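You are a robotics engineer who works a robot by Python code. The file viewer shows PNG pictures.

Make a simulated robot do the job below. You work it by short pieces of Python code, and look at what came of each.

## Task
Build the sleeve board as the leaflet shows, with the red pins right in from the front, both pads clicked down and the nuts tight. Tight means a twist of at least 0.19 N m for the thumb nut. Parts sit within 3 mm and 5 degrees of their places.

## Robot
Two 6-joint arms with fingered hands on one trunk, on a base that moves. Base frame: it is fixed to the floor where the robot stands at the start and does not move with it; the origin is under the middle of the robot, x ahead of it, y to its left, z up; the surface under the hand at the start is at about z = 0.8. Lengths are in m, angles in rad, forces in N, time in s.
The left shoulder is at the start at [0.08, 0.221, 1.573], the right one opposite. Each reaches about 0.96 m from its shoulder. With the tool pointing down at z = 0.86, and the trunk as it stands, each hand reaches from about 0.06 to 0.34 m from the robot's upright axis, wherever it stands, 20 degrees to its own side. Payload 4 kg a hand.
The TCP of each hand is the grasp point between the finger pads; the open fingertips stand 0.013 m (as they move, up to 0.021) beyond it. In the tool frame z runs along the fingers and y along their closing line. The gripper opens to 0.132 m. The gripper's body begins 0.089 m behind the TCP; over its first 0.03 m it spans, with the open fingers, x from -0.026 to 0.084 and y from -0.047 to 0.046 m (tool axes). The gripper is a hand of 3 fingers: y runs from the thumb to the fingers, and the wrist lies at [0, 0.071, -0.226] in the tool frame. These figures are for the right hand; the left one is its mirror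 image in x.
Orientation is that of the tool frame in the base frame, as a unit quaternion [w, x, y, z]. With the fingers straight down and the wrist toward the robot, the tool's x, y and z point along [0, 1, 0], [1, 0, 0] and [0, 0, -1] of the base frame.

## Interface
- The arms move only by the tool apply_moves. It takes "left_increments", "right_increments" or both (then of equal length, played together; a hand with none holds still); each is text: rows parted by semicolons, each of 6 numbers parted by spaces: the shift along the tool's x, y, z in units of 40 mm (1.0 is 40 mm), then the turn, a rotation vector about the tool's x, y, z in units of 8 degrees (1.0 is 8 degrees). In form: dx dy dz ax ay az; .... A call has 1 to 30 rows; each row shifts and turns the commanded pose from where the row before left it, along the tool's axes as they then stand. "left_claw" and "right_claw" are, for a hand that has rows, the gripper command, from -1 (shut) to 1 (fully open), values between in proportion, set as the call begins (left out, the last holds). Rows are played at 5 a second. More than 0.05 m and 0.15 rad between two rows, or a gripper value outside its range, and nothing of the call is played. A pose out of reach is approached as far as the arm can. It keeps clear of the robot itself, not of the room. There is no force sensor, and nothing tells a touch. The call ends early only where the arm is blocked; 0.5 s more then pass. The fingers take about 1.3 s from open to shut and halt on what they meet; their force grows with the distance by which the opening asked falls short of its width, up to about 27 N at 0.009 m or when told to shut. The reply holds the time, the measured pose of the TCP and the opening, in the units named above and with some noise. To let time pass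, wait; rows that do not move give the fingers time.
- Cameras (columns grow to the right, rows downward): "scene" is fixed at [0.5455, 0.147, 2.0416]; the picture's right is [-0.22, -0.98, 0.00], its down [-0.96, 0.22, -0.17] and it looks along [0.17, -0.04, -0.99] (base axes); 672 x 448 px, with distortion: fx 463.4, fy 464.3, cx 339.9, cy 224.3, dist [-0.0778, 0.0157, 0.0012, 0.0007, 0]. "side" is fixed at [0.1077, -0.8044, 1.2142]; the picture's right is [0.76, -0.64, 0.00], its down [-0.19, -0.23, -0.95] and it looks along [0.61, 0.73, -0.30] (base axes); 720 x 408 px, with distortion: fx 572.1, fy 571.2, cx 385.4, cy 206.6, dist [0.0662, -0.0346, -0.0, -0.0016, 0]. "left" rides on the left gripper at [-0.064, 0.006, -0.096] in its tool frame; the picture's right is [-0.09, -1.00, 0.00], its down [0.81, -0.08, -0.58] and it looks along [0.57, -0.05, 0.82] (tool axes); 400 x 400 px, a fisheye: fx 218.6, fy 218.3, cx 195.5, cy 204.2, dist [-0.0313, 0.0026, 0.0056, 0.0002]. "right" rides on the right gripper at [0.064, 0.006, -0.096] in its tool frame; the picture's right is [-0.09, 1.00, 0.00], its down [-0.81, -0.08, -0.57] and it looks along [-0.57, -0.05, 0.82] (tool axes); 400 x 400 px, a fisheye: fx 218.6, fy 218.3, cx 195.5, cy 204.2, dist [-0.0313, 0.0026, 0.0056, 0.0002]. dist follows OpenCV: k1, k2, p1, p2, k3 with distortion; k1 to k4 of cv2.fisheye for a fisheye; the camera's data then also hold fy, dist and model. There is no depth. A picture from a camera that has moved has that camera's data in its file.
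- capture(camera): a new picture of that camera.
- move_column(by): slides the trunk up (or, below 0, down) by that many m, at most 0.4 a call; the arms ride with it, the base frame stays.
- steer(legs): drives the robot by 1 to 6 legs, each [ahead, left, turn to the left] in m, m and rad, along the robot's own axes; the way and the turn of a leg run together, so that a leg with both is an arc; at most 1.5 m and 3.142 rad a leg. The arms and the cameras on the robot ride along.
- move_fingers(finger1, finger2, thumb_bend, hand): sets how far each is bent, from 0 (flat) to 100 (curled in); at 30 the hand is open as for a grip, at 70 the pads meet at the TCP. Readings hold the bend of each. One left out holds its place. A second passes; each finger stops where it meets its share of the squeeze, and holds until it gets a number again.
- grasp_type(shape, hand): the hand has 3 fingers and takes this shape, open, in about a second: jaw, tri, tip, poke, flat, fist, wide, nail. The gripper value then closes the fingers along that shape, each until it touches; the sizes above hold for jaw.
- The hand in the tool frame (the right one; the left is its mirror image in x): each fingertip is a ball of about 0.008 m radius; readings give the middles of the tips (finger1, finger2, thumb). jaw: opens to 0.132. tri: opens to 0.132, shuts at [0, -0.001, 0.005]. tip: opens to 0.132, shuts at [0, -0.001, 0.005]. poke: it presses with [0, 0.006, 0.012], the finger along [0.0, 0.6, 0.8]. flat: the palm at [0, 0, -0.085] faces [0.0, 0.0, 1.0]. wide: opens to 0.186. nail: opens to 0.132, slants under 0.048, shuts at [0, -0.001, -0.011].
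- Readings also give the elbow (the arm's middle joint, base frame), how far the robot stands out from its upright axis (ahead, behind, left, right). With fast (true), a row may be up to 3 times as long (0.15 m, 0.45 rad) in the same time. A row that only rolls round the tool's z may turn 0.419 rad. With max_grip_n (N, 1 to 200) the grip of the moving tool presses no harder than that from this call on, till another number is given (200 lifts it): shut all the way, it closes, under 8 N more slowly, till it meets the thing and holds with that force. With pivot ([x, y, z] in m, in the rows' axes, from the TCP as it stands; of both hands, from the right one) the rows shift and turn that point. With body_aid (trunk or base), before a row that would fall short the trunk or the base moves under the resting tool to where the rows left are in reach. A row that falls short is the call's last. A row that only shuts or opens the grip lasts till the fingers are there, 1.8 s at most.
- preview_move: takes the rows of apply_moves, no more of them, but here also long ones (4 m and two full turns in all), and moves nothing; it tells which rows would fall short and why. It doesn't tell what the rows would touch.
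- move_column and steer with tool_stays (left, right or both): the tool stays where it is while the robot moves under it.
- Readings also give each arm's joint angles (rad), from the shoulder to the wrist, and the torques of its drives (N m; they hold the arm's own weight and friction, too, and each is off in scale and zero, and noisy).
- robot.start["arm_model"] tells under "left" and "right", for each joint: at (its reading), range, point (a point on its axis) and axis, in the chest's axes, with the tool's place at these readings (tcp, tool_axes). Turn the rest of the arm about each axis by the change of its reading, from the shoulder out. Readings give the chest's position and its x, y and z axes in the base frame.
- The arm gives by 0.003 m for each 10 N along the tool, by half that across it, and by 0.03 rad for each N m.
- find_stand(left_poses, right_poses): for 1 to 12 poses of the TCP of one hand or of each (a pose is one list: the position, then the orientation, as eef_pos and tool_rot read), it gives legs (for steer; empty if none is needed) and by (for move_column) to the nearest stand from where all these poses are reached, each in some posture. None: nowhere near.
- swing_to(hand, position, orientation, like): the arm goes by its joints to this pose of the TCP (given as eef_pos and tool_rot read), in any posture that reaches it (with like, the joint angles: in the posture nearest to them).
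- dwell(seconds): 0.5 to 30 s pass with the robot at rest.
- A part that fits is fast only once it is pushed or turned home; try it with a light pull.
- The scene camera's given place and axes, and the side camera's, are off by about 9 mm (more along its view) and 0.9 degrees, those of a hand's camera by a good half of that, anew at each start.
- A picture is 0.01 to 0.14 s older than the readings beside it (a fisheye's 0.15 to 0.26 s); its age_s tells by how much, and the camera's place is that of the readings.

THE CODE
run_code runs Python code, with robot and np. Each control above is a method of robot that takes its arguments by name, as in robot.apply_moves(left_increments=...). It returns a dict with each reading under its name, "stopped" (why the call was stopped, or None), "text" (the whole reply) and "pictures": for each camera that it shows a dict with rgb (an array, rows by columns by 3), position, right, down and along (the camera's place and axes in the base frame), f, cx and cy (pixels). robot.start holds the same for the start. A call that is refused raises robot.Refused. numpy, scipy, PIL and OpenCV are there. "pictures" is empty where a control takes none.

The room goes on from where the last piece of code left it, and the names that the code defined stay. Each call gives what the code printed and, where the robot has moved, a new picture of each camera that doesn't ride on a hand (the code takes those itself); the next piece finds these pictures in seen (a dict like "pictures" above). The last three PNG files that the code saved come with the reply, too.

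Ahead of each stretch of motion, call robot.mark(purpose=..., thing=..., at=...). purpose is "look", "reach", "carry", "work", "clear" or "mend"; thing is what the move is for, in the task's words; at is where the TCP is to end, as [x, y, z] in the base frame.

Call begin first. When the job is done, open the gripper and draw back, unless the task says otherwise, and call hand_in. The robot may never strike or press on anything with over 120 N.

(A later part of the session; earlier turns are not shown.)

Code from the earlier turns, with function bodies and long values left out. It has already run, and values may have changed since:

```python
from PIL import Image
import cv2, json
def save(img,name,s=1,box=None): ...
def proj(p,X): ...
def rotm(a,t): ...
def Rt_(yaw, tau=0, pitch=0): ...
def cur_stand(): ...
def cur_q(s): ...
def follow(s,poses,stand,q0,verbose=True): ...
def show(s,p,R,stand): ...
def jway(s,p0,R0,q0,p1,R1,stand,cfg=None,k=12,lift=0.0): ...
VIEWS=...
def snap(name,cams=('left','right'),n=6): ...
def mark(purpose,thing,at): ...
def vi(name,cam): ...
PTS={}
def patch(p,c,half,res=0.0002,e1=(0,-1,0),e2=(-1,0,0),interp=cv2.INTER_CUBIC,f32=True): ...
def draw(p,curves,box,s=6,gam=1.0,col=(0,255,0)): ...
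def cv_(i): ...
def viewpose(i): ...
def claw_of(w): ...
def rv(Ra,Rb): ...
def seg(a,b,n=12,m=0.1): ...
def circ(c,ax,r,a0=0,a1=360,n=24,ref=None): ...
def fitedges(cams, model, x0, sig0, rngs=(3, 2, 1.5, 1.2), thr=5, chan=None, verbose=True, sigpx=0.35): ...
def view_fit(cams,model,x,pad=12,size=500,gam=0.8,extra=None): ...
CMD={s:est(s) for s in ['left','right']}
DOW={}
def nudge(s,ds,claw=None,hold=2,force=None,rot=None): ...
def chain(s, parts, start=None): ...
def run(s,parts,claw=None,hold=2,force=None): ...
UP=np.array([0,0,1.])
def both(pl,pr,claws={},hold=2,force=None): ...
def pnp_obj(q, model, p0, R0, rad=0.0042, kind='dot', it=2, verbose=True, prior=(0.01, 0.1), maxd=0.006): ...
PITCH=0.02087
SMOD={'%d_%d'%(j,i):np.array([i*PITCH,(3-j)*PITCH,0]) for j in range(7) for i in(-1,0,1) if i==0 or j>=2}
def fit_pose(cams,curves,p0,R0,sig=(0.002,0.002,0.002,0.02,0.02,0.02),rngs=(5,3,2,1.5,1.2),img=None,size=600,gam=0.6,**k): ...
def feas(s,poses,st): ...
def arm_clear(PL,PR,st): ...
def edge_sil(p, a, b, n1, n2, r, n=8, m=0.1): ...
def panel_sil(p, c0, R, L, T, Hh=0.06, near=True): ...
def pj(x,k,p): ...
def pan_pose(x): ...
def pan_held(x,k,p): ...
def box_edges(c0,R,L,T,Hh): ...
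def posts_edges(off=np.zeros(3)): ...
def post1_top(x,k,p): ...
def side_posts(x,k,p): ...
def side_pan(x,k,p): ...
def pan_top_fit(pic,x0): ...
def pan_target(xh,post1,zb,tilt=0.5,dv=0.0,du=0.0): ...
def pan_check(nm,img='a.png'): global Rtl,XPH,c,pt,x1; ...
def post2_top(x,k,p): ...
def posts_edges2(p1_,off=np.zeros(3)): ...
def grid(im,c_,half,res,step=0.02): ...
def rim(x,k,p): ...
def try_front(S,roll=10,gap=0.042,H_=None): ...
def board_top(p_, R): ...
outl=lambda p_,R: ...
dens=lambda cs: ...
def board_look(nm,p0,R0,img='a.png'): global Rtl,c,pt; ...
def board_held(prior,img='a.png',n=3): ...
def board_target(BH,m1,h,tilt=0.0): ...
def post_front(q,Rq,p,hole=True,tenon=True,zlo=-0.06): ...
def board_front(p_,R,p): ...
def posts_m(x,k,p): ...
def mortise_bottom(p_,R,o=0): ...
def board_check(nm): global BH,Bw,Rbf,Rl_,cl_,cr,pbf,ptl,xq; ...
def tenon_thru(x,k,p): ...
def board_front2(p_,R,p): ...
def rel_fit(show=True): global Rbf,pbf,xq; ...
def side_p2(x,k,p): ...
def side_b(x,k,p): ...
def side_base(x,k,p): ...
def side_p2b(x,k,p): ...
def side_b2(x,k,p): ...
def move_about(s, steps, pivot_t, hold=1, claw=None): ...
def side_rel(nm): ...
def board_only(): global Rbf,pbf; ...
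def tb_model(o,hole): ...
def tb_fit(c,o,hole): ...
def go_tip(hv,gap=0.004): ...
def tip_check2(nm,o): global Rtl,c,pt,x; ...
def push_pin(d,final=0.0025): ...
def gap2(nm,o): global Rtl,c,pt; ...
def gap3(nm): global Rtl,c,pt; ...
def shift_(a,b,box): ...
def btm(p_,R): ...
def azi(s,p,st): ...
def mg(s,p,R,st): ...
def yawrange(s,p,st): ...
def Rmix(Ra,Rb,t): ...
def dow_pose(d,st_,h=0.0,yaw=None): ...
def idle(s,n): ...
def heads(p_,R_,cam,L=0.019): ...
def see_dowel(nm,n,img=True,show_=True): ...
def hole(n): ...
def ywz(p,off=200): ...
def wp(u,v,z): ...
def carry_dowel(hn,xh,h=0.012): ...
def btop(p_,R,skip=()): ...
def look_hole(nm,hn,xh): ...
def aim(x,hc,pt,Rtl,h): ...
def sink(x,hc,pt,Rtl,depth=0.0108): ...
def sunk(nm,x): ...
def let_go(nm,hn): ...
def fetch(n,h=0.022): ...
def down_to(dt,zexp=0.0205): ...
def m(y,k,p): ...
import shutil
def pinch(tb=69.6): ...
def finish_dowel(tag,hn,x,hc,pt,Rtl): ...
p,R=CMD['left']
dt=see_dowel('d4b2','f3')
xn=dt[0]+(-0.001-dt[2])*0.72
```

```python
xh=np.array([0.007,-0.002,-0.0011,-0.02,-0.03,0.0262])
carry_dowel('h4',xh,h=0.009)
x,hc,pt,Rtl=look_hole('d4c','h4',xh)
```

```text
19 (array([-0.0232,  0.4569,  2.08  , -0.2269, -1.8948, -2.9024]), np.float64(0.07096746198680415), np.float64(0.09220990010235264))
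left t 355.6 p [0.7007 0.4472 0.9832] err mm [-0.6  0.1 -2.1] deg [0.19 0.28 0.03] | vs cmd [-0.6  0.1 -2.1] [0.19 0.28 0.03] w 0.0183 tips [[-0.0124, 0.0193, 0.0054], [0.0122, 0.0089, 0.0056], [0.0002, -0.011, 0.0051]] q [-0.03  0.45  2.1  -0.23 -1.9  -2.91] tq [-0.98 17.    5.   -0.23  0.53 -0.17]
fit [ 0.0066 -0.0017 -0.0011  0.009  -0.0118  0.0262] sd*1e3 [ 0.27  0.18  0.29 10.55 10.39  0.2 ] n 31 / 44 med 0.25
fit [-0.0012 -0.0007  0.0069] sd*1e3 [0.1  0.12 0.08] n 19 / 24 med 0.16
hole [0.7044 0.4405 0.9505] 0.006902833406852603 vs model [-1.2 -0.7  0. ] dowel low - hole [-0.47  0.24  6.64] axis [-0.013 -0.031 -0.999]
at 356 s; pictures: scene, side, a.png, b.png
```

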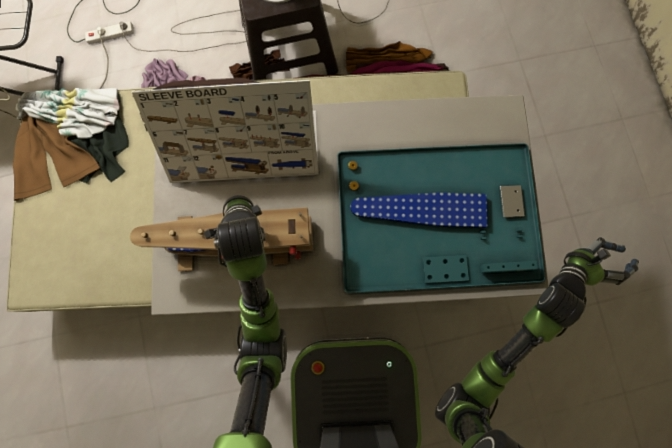

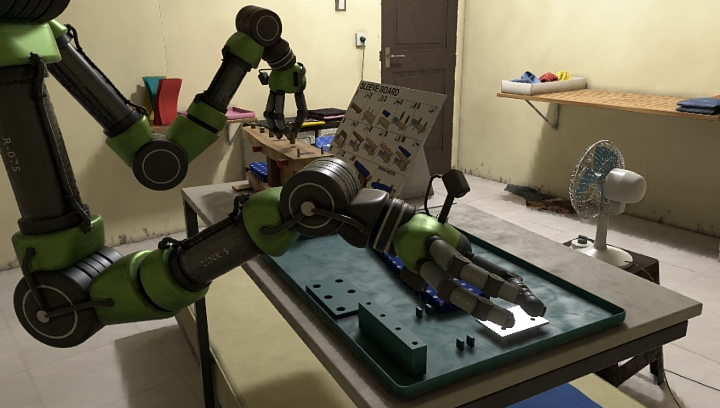

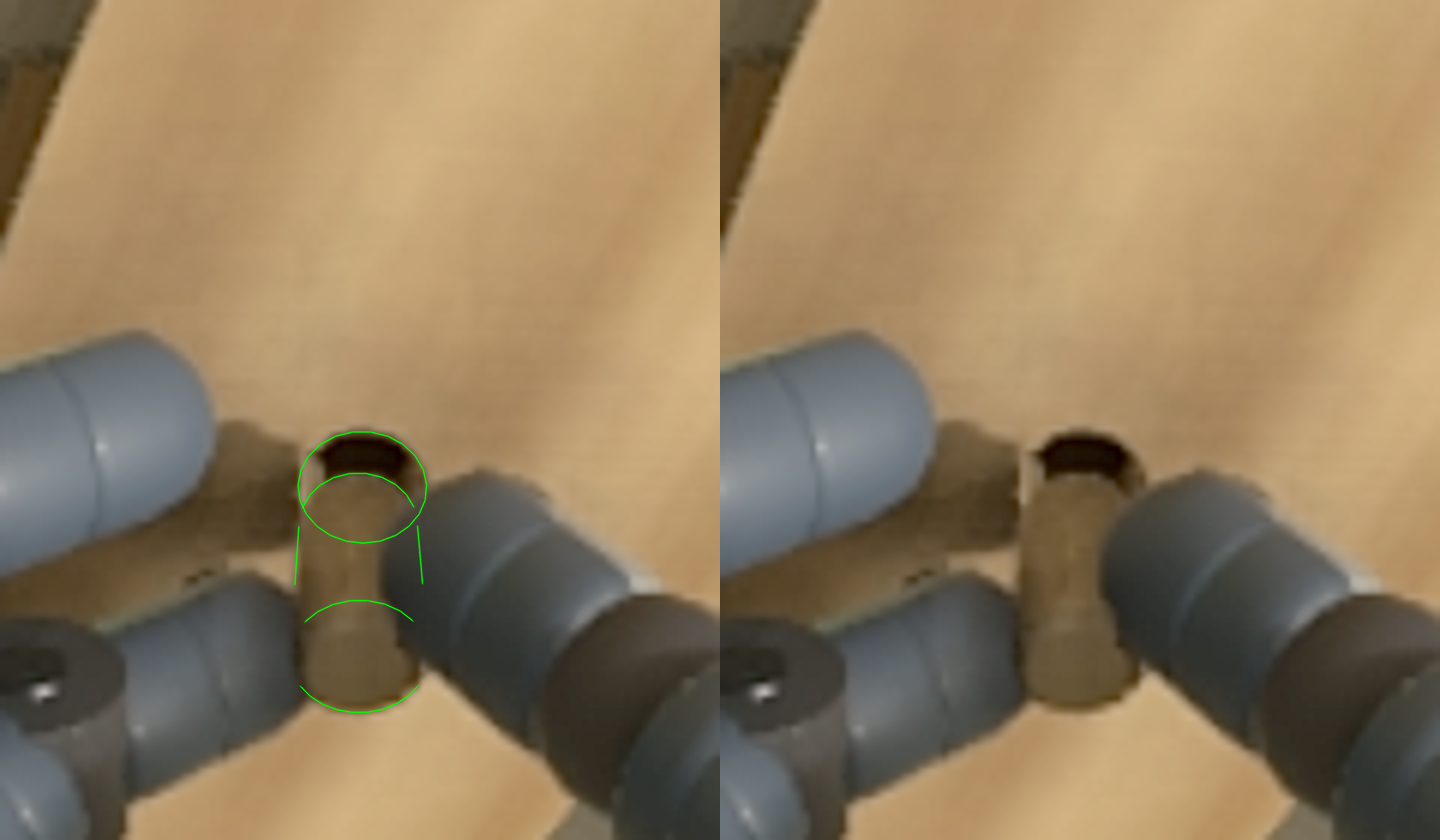

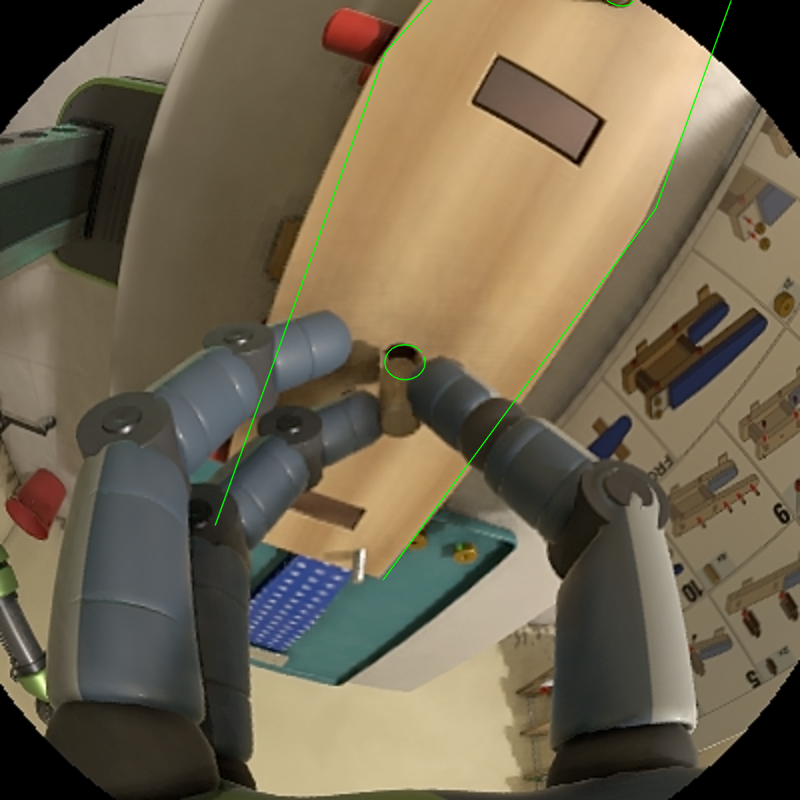

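```python
mark('carry','dowel',CMD['left'][0]-UP*0.018)
nudge('left',[[0.0003,0.0003,-0.005]]+[[0,0,-0.0031]]*4,hold=2); sunk('d4d2',x); shutil.copy('a.png','b.png')
```

```text
left t 357.2 p [0.7023 0.4478 0.9678]  | vs cmd [ 0.7  0.4 -0.1] [ 0.19  0.23 -0.01] w 0.0183 tips [[-0.0124, 0.0193, 0.0054], [0.0116, 0.0101, 0.0064], [0.0002, -0.011, 0.0051]] q [-0.02  0.42  2.08 -0.22 -1.86 -2.9 ] tq [-1.13 17.58  5.29 -0.19  0.52 -0.12]
top moved in hand [0.11 0.17] top z above board 18.297082411783737
at 357 s; pictures: scene, side, a.png, b.png
```

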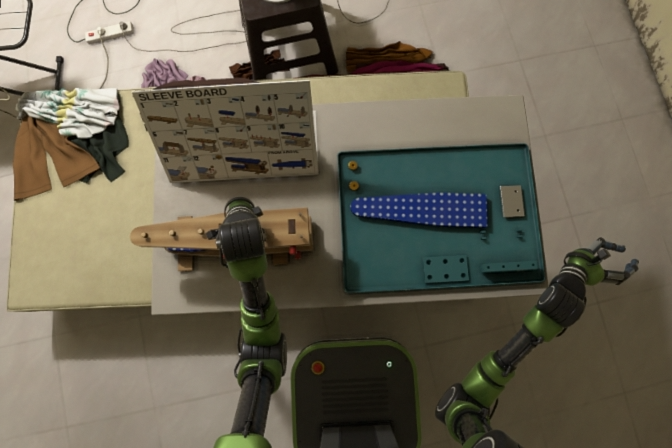

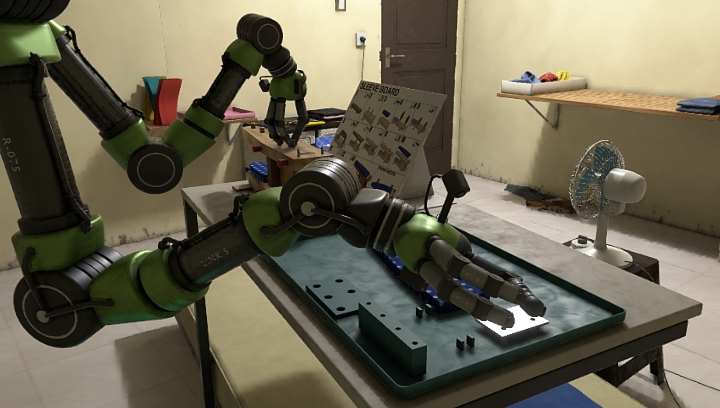

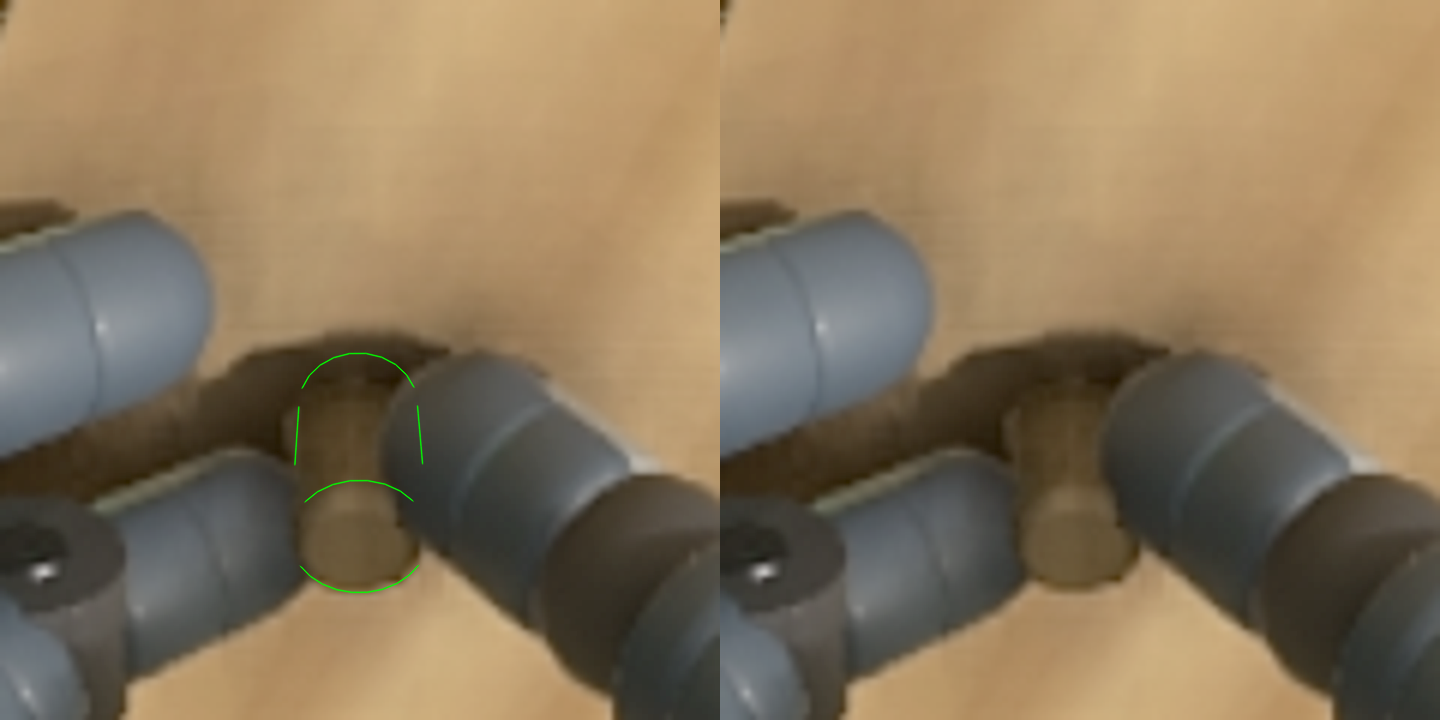

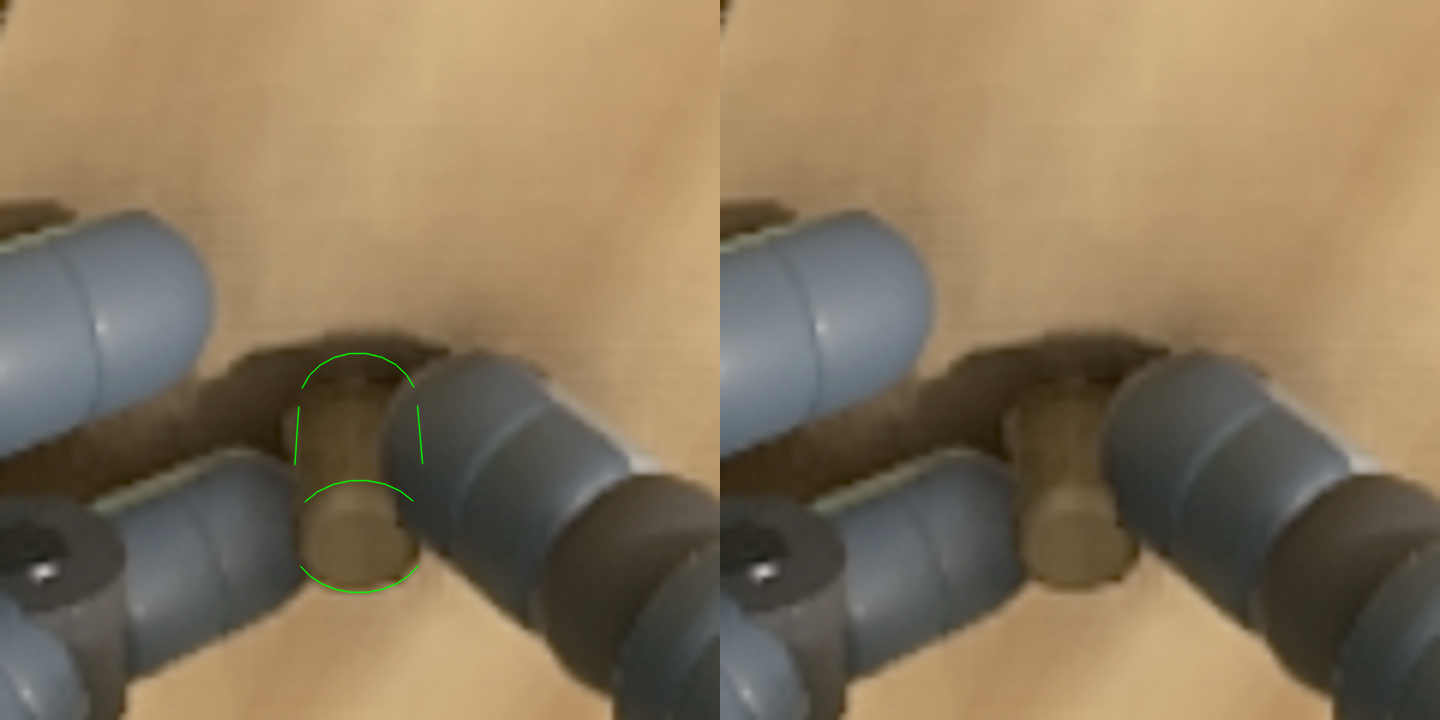

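```python
y=let_go('d4e','h4')
snap('p0',('scene','side'),n=12); cs_=cv_(vi('p0','scene'))
c0=(0.76,0.02,0.8245); im,X,uv=patch(cs_,c0,(0.23,0.085),0.0003); save(grid(im,c0,(0.23,0.085),0.0003),'b.png')
print(PITCH); print([k for k in PTS if k.startswith('L')][:200]); print(list(SMOD.items())[:3])
```

```text
left t 358.4 p [0.7024 0.4474 0.9683]  | vs cmd [0.8 0.  0.4] [ 0.19  0.21 -0.01] w 0.0253 tips [[-0.0123, 0.0227, 0.0058], [0.0119, 0.0198, 0.0066], [-0.0004, -0.0202, 0.0031]] q [-0.02  0.42  2.08 -0.22 -1.86 -2.9 ] tq [-0.59 16.96  5.3   0.01  0.41 -0.12]
fit [-0.0008  0.0003  0.0161  0.     -0.0004] sd*1e3 [0.1  0.15 0.28 0.2  0.2 ] n 40 / 44 med 0.22
0.02087
['L1_0', 'L2_-1', 'L2_0', 'L2_1', 'L3_-1', 'L3_0', 'L3_1', 'L4_-1', 'L4_0', 'L4_1', 'L5_-1', 'L5_0', 'L5_1', 'L6_-1', 'L6_0', 'L6_1', 'L7_-1', 'L7_0', 'L7_1', 'L8_-1', 'L8_0', 'L8_1', 'L9_-1', 'L9_0', 'L9_1', 'L10_-1', 'L10_0', 'L10_1', 'L11_-1', 'L11_0', 'L11_1', 'L12_-1', 'L12_0', 'L12_1', 'L13_-1', 'L13_0', 'L13_1', 'L14_-1', 'L14_0', 'L14_1', 'L15_-1', 'L15_0', 'L15_1']
[('0_0', array([0.    , 0.0626, 0.    ])), ('1_0', array([0.    , 0.0417, 0.    ])), ('2_-1', array([-0.0209,  0.0209,  0.    ]))]
at 358 s; pictures: scene, side, a.png, b.png
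```

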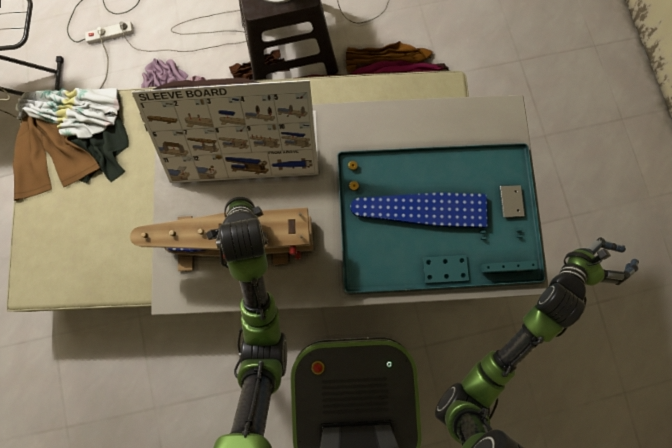

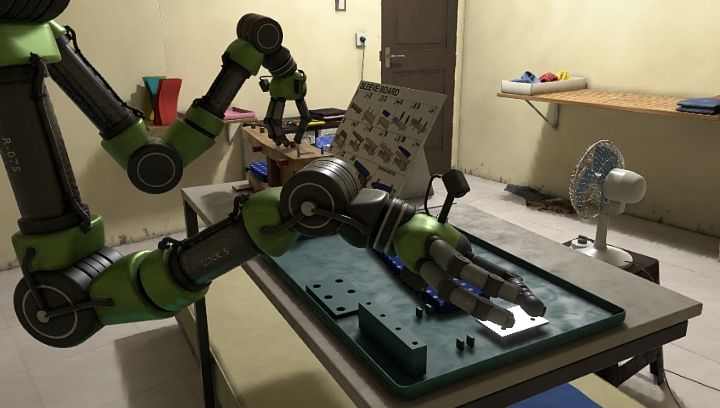

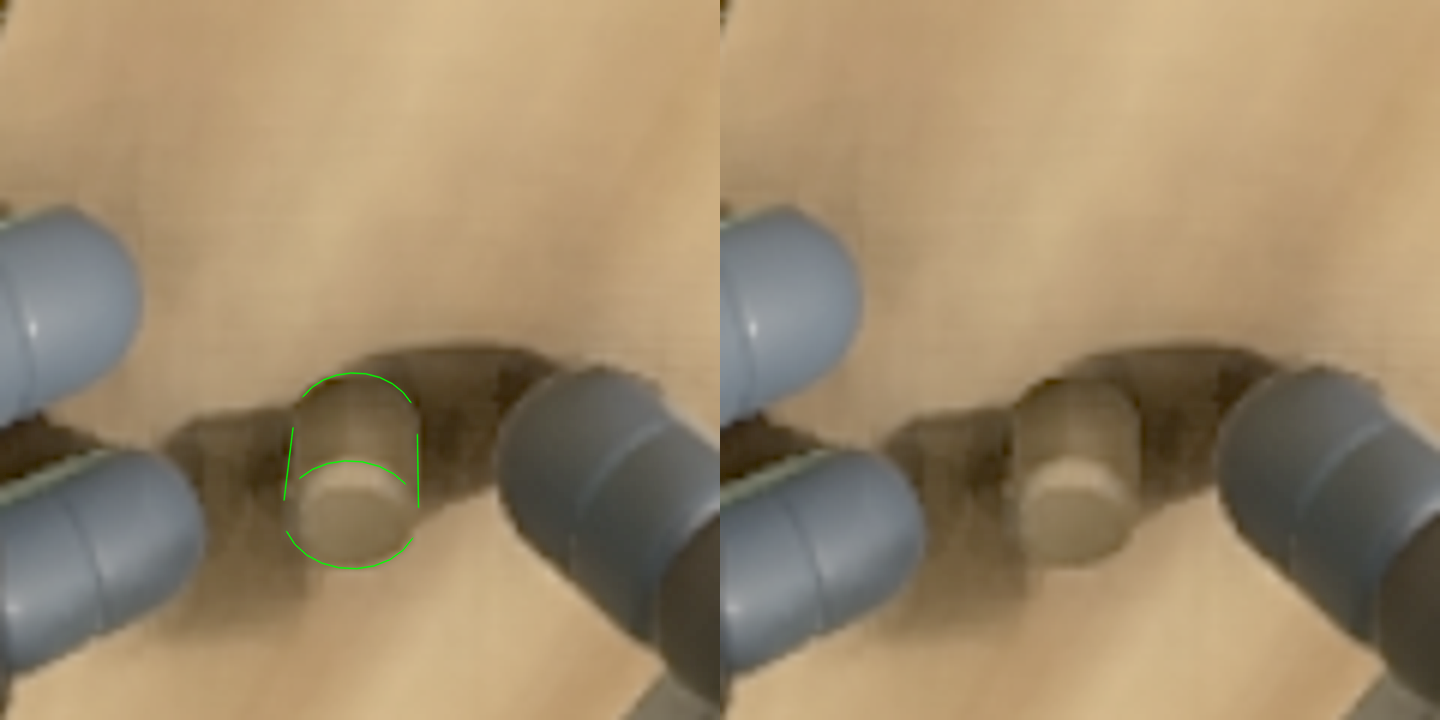

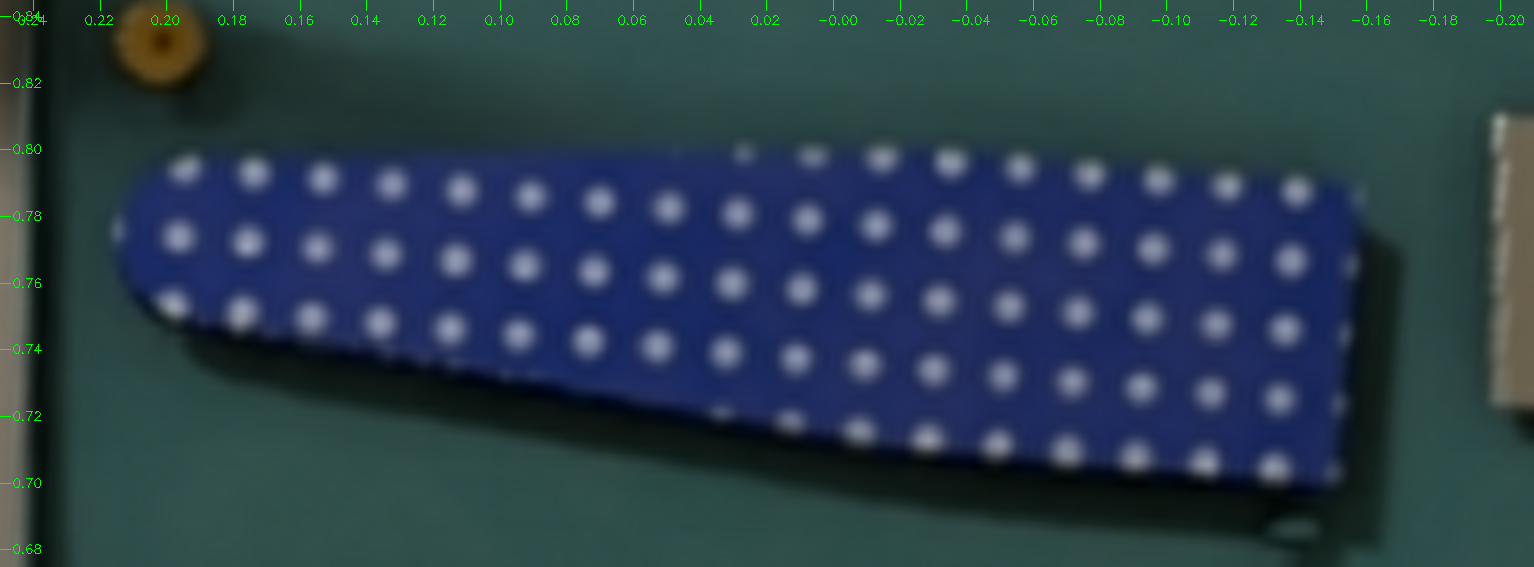

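```python
pc=np.array([0.768,-0.23,0.816]); cand=[]
for i,v in enumerate(VIEWS):
    if v['cam'] in('left','right'):
        c=cv_(i); d=pc-c['position']; uv=proj(c,pc[None])[0]
        if d@c['along']>0.05 and np.hypot(uv[0]-200,uv[1]-200)<205 and uv.min()>10 and uv.max()<390: cand.append((np.linalg.norm(d),i,v['name'],v['cam'],uv.round(0),c['position'].round(3)))
cand.sort(key=lambda t:t[0])
for t in cand[:16]: print(t)
ims=[]
for t in cand[:12]:
    c=cv_(t[1]); uv=t[4].astype(int); hw=int(0.07/t[0]*218)
    im=Image.fromarray(c['rgb']).crop((uv[0]-hw,uv[1]-hw,uv[0]+hw,uv[1]+hw)).resize((420,420),Image.BICUBIC); im=(255*(np.array(im)/255.)**0.7).astype(np.uint8); cv2.putText(im,str(t[1]),(5,20),0,0.7,(0,255,0),2); ims.append(im)
save(np.vstack([np.hstack(ims[k:k+4]) for k in(0,4,8)]),'a.png')
save(draw(VIEWS[vi('v100f','side')]['pic'],[],(460,290,570,350),12,0.7),'b.png')
```

```text
(np.float64(0.18890900828114898), 114, 'v72', 'left', array([302., 219.]), array([ 0.671, -0.133,  0.946]))
(np.float64(0.18947296927230664), 115, 'v73', 'left', array([302., 220.]), array([ 0.671, -0.132,  0.946]))
(np.float64(0.2409807723172694), 137, 'v87', 'left', array([ 95., 301.]), array([ 0.857, -0.03 ,  0.916]))
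(np.float64(0.24476547086957037), 136, 'v86', 'left', array([ 94., 296.]), array([ 0.857, -0.029,  0.922]))
(np.float64(0.24839236323595892), 158, 'v99', 'right', array([ 21., 148.]), array([ 0.604, -0.321,  0.979]))
(np.float64(0.24953098517086053), 157, 'v98', 'right', array([ 23., 150.]), array([ 0.605, -0.325,  0.98 ]))
(np.float64(0.2626614482695248), 135, 'v85', 'left', array([ 87., 277.]), array([ 0.874, -0.028,  0.945]))
(np.float64(0.26366637498891743), 156, 'v97', 'right', array([ 35., 137.]), array([ 0.606, -0.32 ,  1.003]))
(np.float64(0.2641530800735143), 193, 'd4b', 'left', array([390., 249.]), array([ 0.645, -0.02 ,  0.919]))
(np.float64(0.2689501345778656), 112, 'v71', 'left', array([272., 168.]), array([ 0.666, -0.133,  1.046]))
(np.float64(0.2693129708054038), 194, 'd4b2', 'left', array([389., 249.]), array([ 0.643, -0.016,  0.921]))
(np.float64(0.2783429127762369), 192, 'd4a', 'left', array([378., 237.]), array([ 0.645, -0.015,  0.943]))
(np.float64(0.33194483559033144), 41, 'v24', 'left', array([233., 341.]), array([0.587, 0.028, 0.919]))
(np.float64(0.33238759136471724), 40, 'v23', 'left', array([234., 341.]), array([0.586, 0.028, 0.92 ]))
(np.float64(0.34062944954227287), 133, 'v84', 'left', array([196., 219.]), array([ 0.746, -0.018,  1.082]))
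(np.float64(0.340639758573786), 11, 'v3', 'right', array([231., 216.]), array([ 0.563, -0.302,  1.078]))
at 358 s; pictures: a.png, b.png
```

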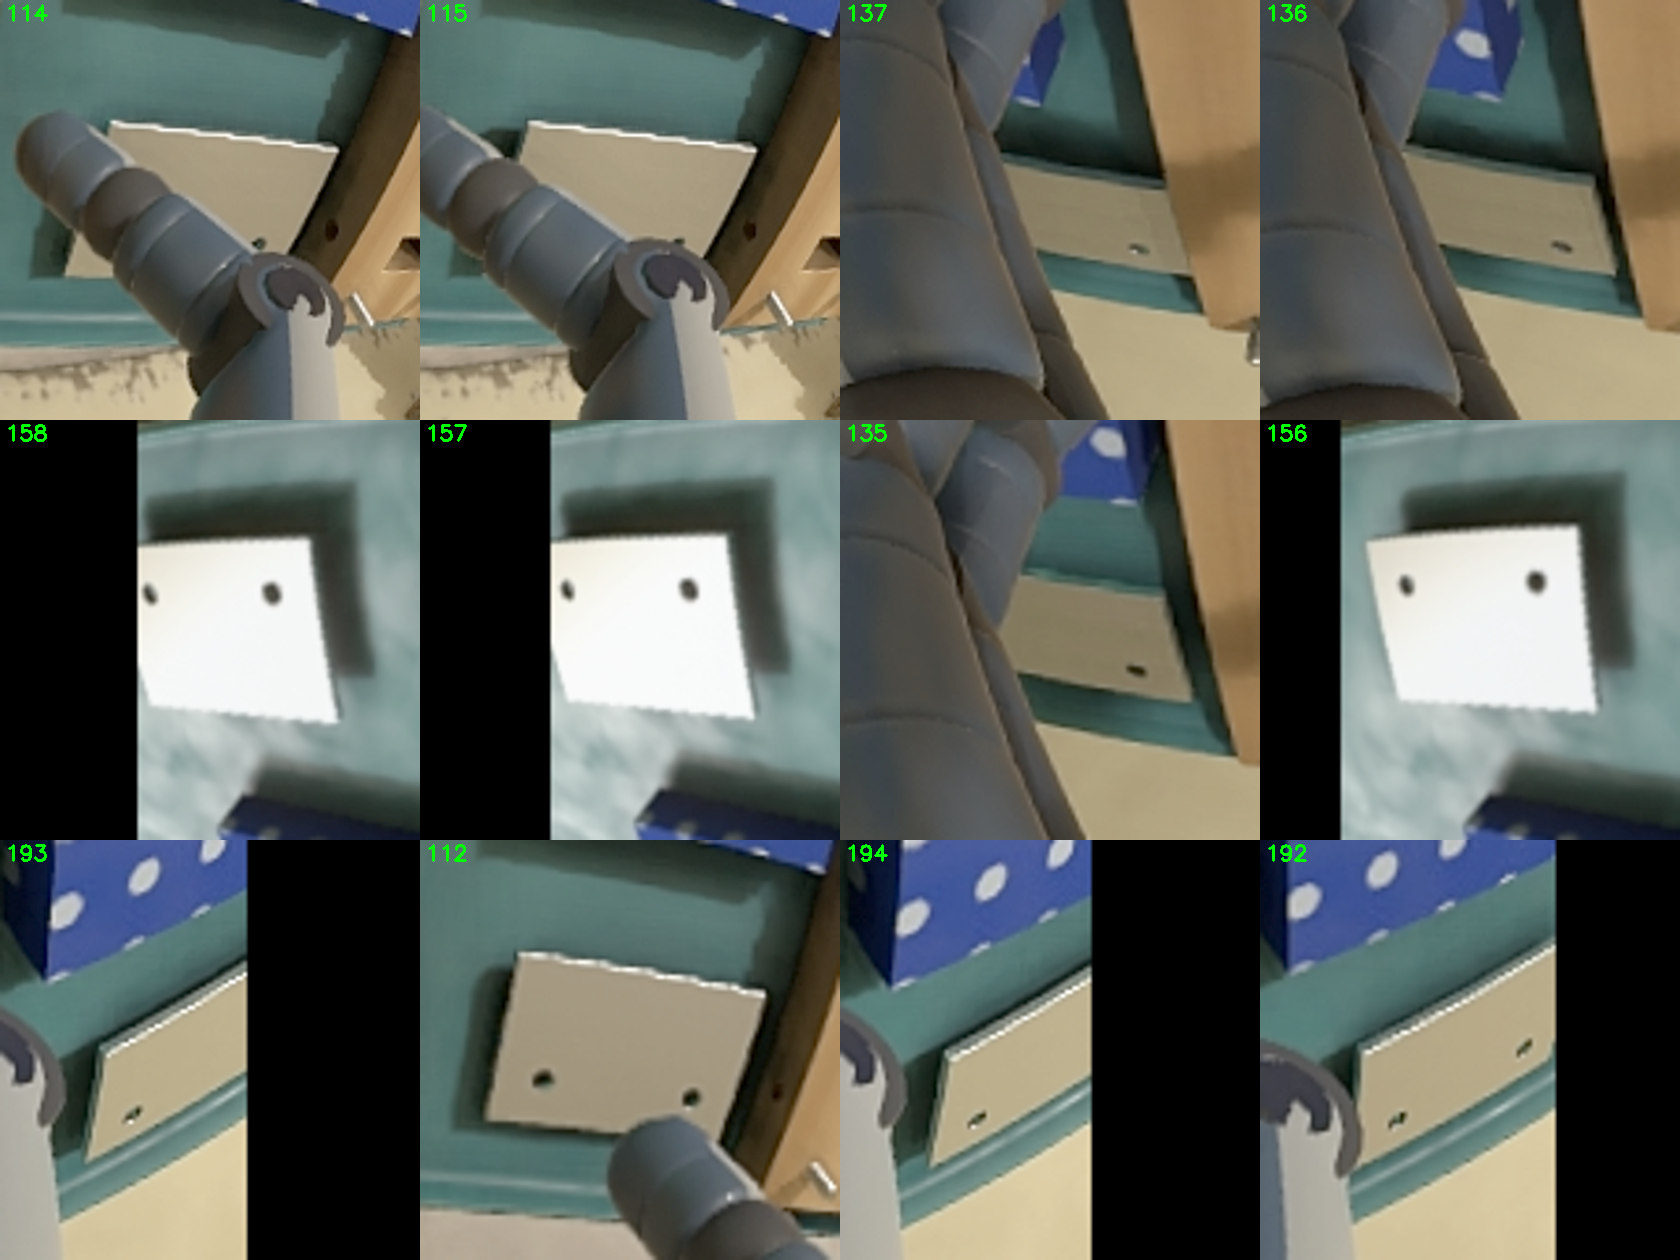

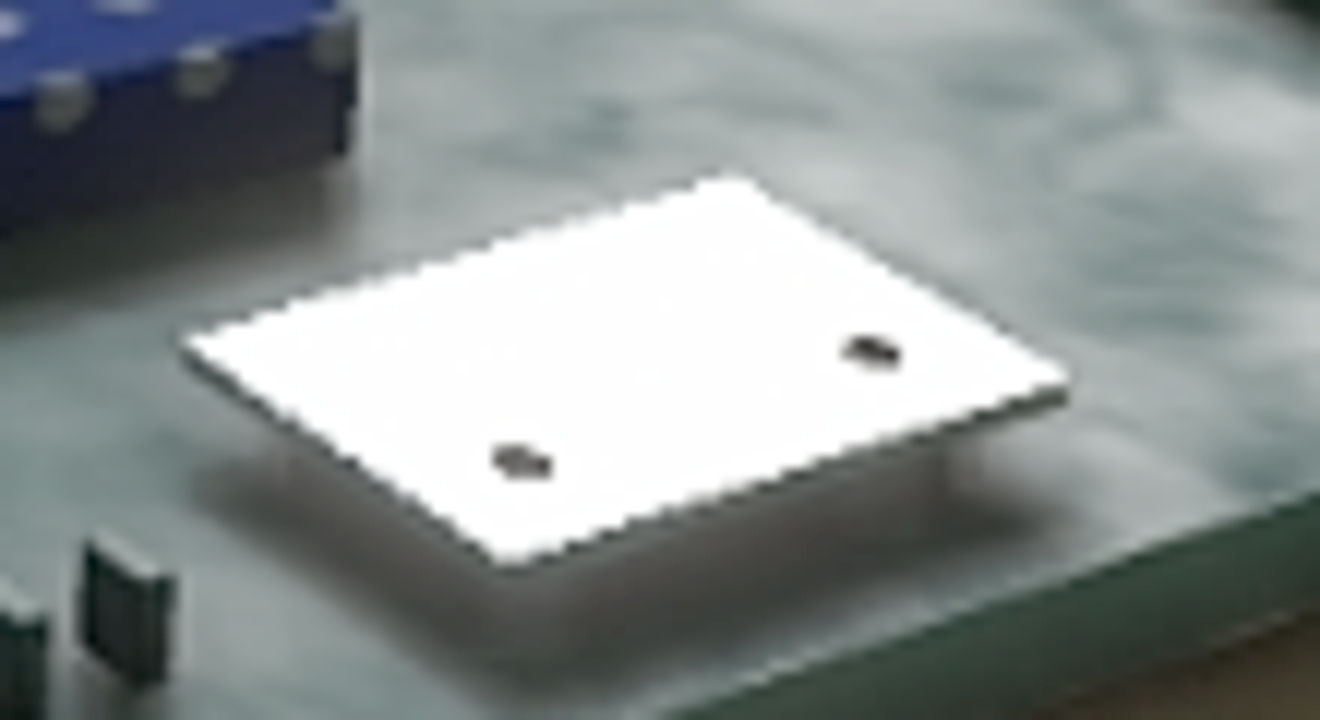

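```python
def plate_cs(c_,R,W=0.044,Lf=0.046,Lr=0.015,hs=0.027,rh=0.0035):
    # c_: midway between the holes, on the top face; R: x=u, y=v (toward the pad)
    f=lambda a,b,z=0:c_+R@np.array([a,b,z]); q=[f(-W,-Lr),f(-W,Lf),f(W,Lf),f(W,-Lr)]
    return [seg(q[j],q[(j+1)%4],12,0.08) for j in range(4)]+[circ(f(s_*hs,0),R[:,2],rh,0,330,12) for s_ in(-1,1)]
def mpl(x,k,p):
    cs=plate_cs(np.array([0.7685,-0.244,0.816])+x[:3],rotm([0,0,1],x[3]),x[4],x[5],x[6],x[7],x[8])
    return cs
cams=[cv_(i) for i in(112,156,11,133)]+[cv_(vi('v100f','side')),cs_]
x=fitedges(cams,mpl,[0,0,0,0,0.044,0.046,0.015,0.027,0.0035],[0.002,0.002,0.002,0.02,0.002,0.002,0.002,0.0003,0.0005],rngs=(3,2,1.5,1.2)); XPL=x
save(np.vstack([view_fit(cams[:3],mpl,x,size=560,gam=0.7),view_fit(cams[3:],mpl,x,size=560,gam=0.7)]),'a.png')
LMOD={(i,j):np.array([j*PITCH,i*PITCH,0]) for i in range(-8,9) for j in(-1,0,1) if (j==0 or i<7)}
pP,RP=pnp_obj(cs_,LMOD,[0.760,0.030,0.8245],rotm([0,0,1],np.radians(-4.85)),prior=(0.002,0.01)); print(pP,rv(RP,np.eye(3)))
for nm in('d4a','d0'):
    a,b=pnp_obj(cv_(vi(nm,'left')),LMOD,pP,RP); print(nm,a,rv(b,np.eye(3)))
```

```text
fit [-0.0009 -0.0004 -0.0003 -0.0012  0.0434  0.0425  0.0165  0.027   0.0031] sd*1e3 [0.06 0.09 0.07 1.84 0.06 0.13 0.13 0.09 0.06] n 420 / 432 med 0.23
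pnp n 47 med px 0.02 sd [0.2  0.15 0.97 4.08 6.71 0.95]
[0.7605 0.03   0.8226] [ 0.2449 -0.129  -4.7672]
pnp n 13 med px 0.01 sd [0.23 0.09 0.34 1.82 2.35 1.23]
d4a [0.7588 0.0305 0.8242] [ 0.1701 -0.202  -4.7854]
pnp n 21 med px 0.02 sd [0.26 0.15 0.3  1.44 2.4  1.23]
d0 [0.759  0.0298 0.8251] [-0.0466 -0.1163 -4.7229]
at 358 s; pictures: a.png
```

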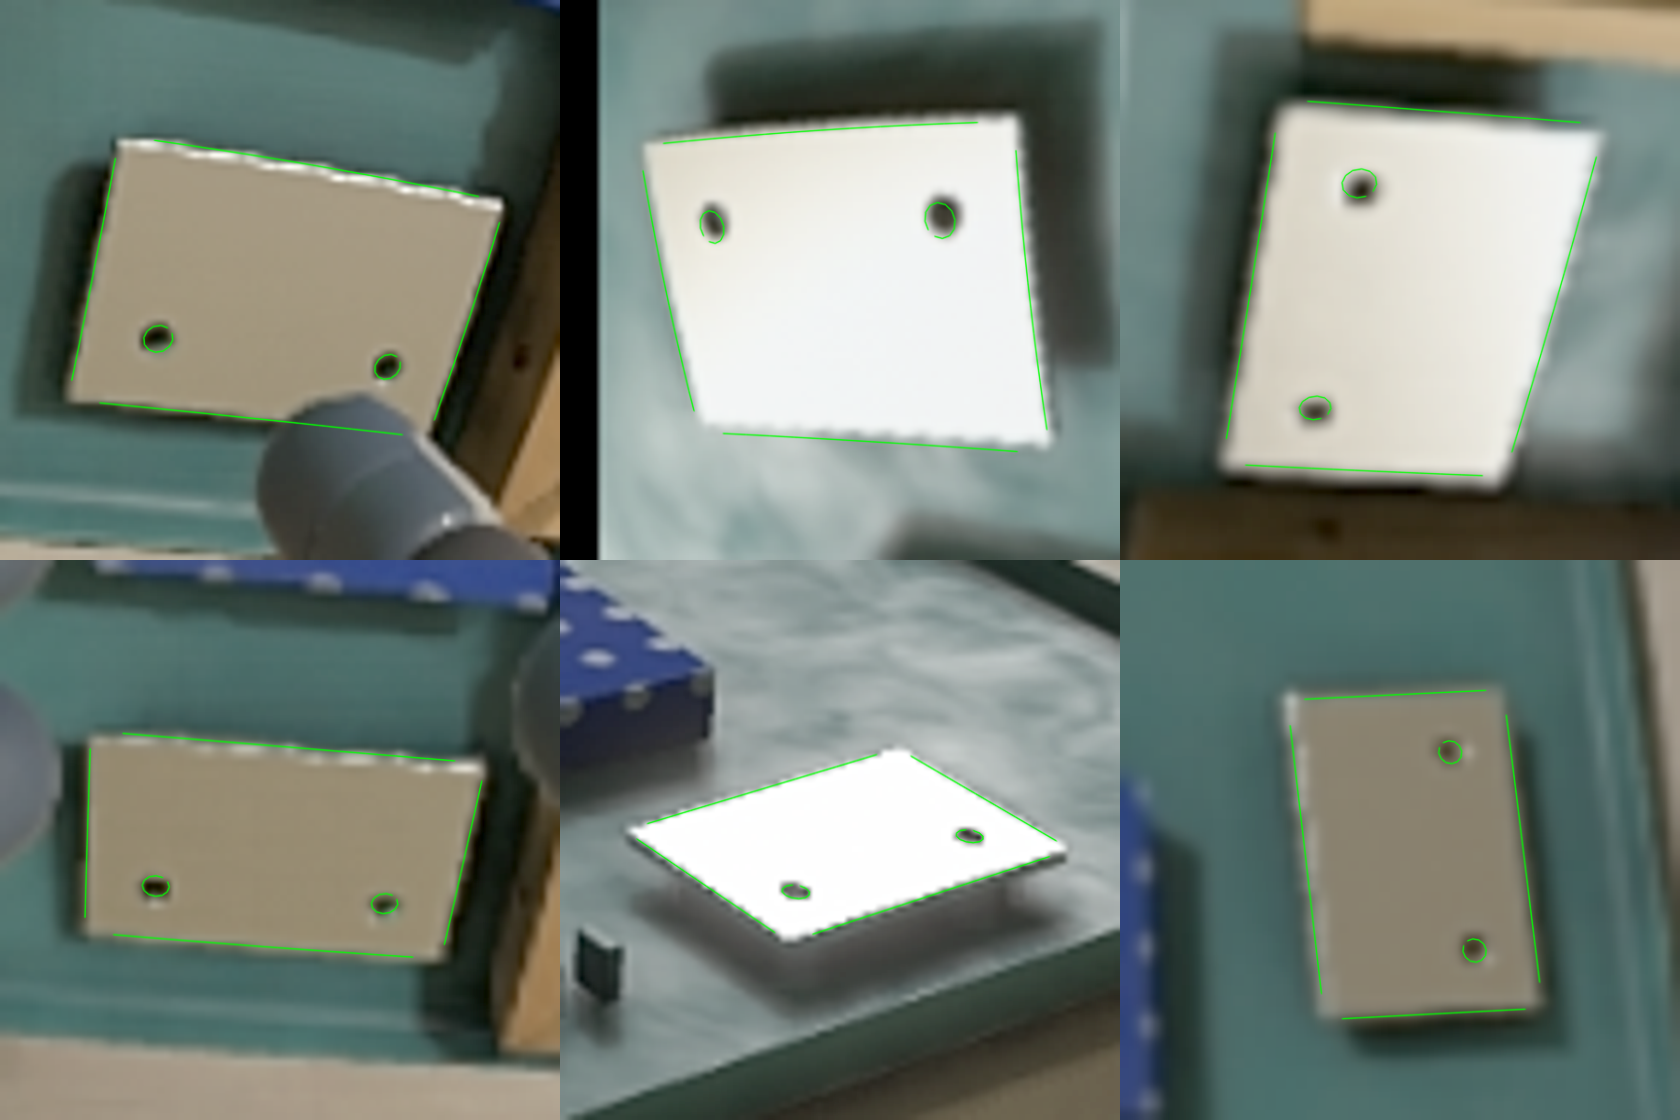

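```python
st=cur_stand()
PADp=np.array([0.7592,0.030,0.8245]); PADR=rotm([0,0,1],np.radians(-4.76))
gP=PADp+PADR@np.array([0,-0.0218,0]); gP[2]=0.8195; RgP=Rt_(180-4.76)
PLp=np.array([0.7676,-0.2444,0.8157]); gQ=np.array([0.7676,-0.2314,0.8187]); RgQ=Rt_(180)
show('left',gP,RgP,st); show('right',gQ,RgQ,st)
pL,RL=CMD['left']; up1=pL+UP*0.024
partsL=[([(np.array([0.722,0.31,1.003]),Rt_(188)),(np.array([0.748,0.13,0.935]),Rt_(179)),(gP+UP*0.075+np.array([0,0.008,0]),RgP),(gP+UP*0.04,RgP)],dict(ease=2))]
rowsL,PPL=chain('left',partsL,start=(up1,RL)); print(len(rowsL),follow('left',PPL,st,cur_q('left'),verbose=False))
W,q1=jway('right',*CMD['right'],cur_q('right'),gQ+UP*0.075,RgQ,st,k=8); print(q1,np.array([w[0] for w in W]).round(3).T)
partsR=[(W+[(gQ+UP*0.04,RgQ)],dict(ease=2))]
rowsR,PPR=chain('right',partsR); print(len(rowsR),follow('right',PPR,st,cur_q('right'),verbose=False))
print(arm_clear(PPL,PPR,st).round(2),arm_clear([(gP,RgP)],[(gQ,RgQ)],st))
print('stand for placing')
for H in(1.27,1.32):
  for u in(0.14,0.17):
    row=[]
    for v in(0.66,0.70,0.74,0.78):
        s8=[u,v,0,H]
        m,sg=feas('left',[((0.7045,0.554,1.02),Rt_(180.5)),((0.7045,0.554,0.96),Rt_(180.5)),((0.7056,0.441,0.98),Rt_(170))],s8)
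        m2,sg2=feas('right',[((0.7063,0.354,1.0),Rt_(180.5)),((0.7063,0.354,0.955),Rt_(180.5)),((0.74,0.27,1.0),Rt_(180.5))],s8)
        m3=max(mg('right',(0.893,0.2,0.815),Rt_(y_),s8)[0] for y_ in(180,170,190))
        row.append('%5.2f/%5.2f/%5.2f'%(m*(sg<0),m2*(sg2>0),m3))
    print(H,u,row)
```

```text
left [0.7574 0.0083 0.8195] [-0.73  0.79  0.91 -0.44 -1.16 -2.42] m 0.58 B m 0.16 elb [0.43 0.25 1.04]
right [ 0.7676 -0.2314  0.8187] [ 0.44  0.48  1.46  0.29 -1.31  2.71] m 0.29 B m 0.01 elb [ 0.4  -0.09  0.96]
14 (array([-0.7319,  0.8066,  1.0042, -0.4224, -1.2554, -2.4694]), np.float64(0.09095624212671916), np.float64(0.157319842241745))
[ 0.4431  0.5468  1.5777  0.2829 -1.4847  2.7616] [[ 0.613  0.641  0.668  0.693  0.715  0.735  0.753  0.768]
 [-0.422 -0.409 -0.39  -0.365 -0.336 -0.304 -0.268 -0.231]
 [ 0.948  0.925  0.905  0.891  0.883  0.88   0.884  0.894]]
14 (array([ 0.4427,  0.5093,  1.5307,  0.2856, -1.4035,  2.7381]), np.float64(0.2525710565154977), np.float64(0.13536193827168397))
[0.31 0.31 0.31 0.3  0.3  0.29 0.28 0.26 0.24 0.22 0.18 0.13 0.11 0.11] [0.1092]
stand for placing
1.27 0.14 [' 0.19/-0.02/ 0.31', ' 0.23/ 0.03/ 0.17', ' 0.27/ 0.09/-0.14', ' 0.31/ 0.14/-1.00']
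1.27 0.17 [' 0.14/-0.02/ 0.50', ' 0.17/ 0.03/ 0.38', ' 0.21/ 0.09/ 0.25', ' 0.26/ 0.11/ 0.05']
1.32 0.14 [' 0.29/-0.00/ 0.12', ' 0.32/ 0.06/-1.00', ' 0.36/ 0.12/-1.00', ' 0.24/ 0.18/-1.00']
1.32 0.17 [' 0.24/ 0.00/ 0.35', ' 0.27/ 0.06/ 0.24', ' 0.30/ 0.13/ 0.06', ' 0.34/ 0.19/-1.00']
at 358 s; pictures: none, as the robot has not moved
```

```python
mark('reach','long pad and plate',gP)
run('left',[([(up1,RL)],dict(n=2,ease=0))],hold=0)
both(partsL,partsR,{'left':claw_of(0.106),'right':claw_of(0.103)},hold=2,force=200)
snap('p1',('left','right'),n=8)
i=vi('p1','left'); c=cv_(i); ptL,RtL=viewpose(i); a,b=pnp_obj(c,LMOD,PADp,PADR); print(a,rv(b,np.eye(3)),'in tool',RtL.T@(a-ptL))
i=vi('p1','right'); cr=cv_(i); ptR,RtR=viewpose(i)
pcs=lambda p_,R_:plate_cs(p_,R_,0.043,0.042,0.016,0.027,0.0034)
a2,b2=fit_pose([cr],pcs,PLp,np.eye(3),sig=(0.003,0.003,0.002,0.01,0.01,0.02)); print(a2,rv(b2,np.eye(3)),'in tool',RtR.T@(a2-ptR))
save(np.hstack([draw(c,[],(0,0,400,400),2,0.8),draw(cr,pcs(a2,b2),(0,0,400,400),2,0.8)]),'a.png')
```

```text
left t 359.3 p [0.7008 0.4478 0.991 ] err mm [-0.7  0.4 -0.9] deg [ 0.19  0.24 -0.  ] | vs cmd [-0.7  0.4 -0.9] [ 0.19  0.24 -0.  ] w 0.0232 tips [[-0.012, 0.0196, 0.0053], [0.0119, 0.0198, 0.0066], [-0.0004, -0.0202, 0.0031]] q [-0.02  0.47  2.1  -0.23 -1.92 -2.91] tq [-0.87 17.85  5.7  -0.11  0.31 -0.18]
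left t 363.3 p [0.7567 0.0066 0.8588] err mm [-0.7 -1.7 -0.7] deg [0.16 0.12 0.33] | vs cmd [-0.7 -1.7 -0.7] [0.16 0.12 0.33] w 0.1048 tips [[-0.0121, 0.0616, 0.0047], [0.0113, 0.0603, 0.0049], [0.0001, -0.0615, 0.0042]] q [-0.74  0.79  1.04 -0.43 -1.28 -2.47] tq [-0.98 25.14  8.4  -0.12  0.3  -0.31]
right t 363.3 p [ 0.7669 -0.2305  0.8595] err mm [-0.7  0.9  0.8] deg [-0.1   0.13  0.2 ] | vs cmd [-0.7  0.9  0.8] [-0.1   0.13  0.2 ] w 0.1036 tips [[0.012, 0.059, 0.0063], [-0.0122, 0.0589, 0.0055], [-0.0007, -0.0609, 0.0039]] q [ 0.44  0.5   1.57  0.29 -1.42  2.74] tq [-0.42 20.35  6.54  0.47  0.48 -0.03]
pnp n 36 med px 0.06 sd [0.02 0.03 0.08 0.6  1.72 0.24]
[0.7594 0.03   0.8238] [ 0.0404  0.0525 -4.8893] in tool [-0.0235 -0.0013  0.0352]
fit [-0.0017  0.0015  0.0013 -0.0083  0.0002 -0.0025] sd*1e3 [0.08 0.07 0.18 4.09 5.17 2.16] n 72 / 72 med 0.16
[ 0.7659 -0.2429  0.817 ] [-0.4758  0.0116 -0.1426] in tool [ 0.0129 -0.0002  0.0431]
at 363 s; pictures: scene, side, a.png
```

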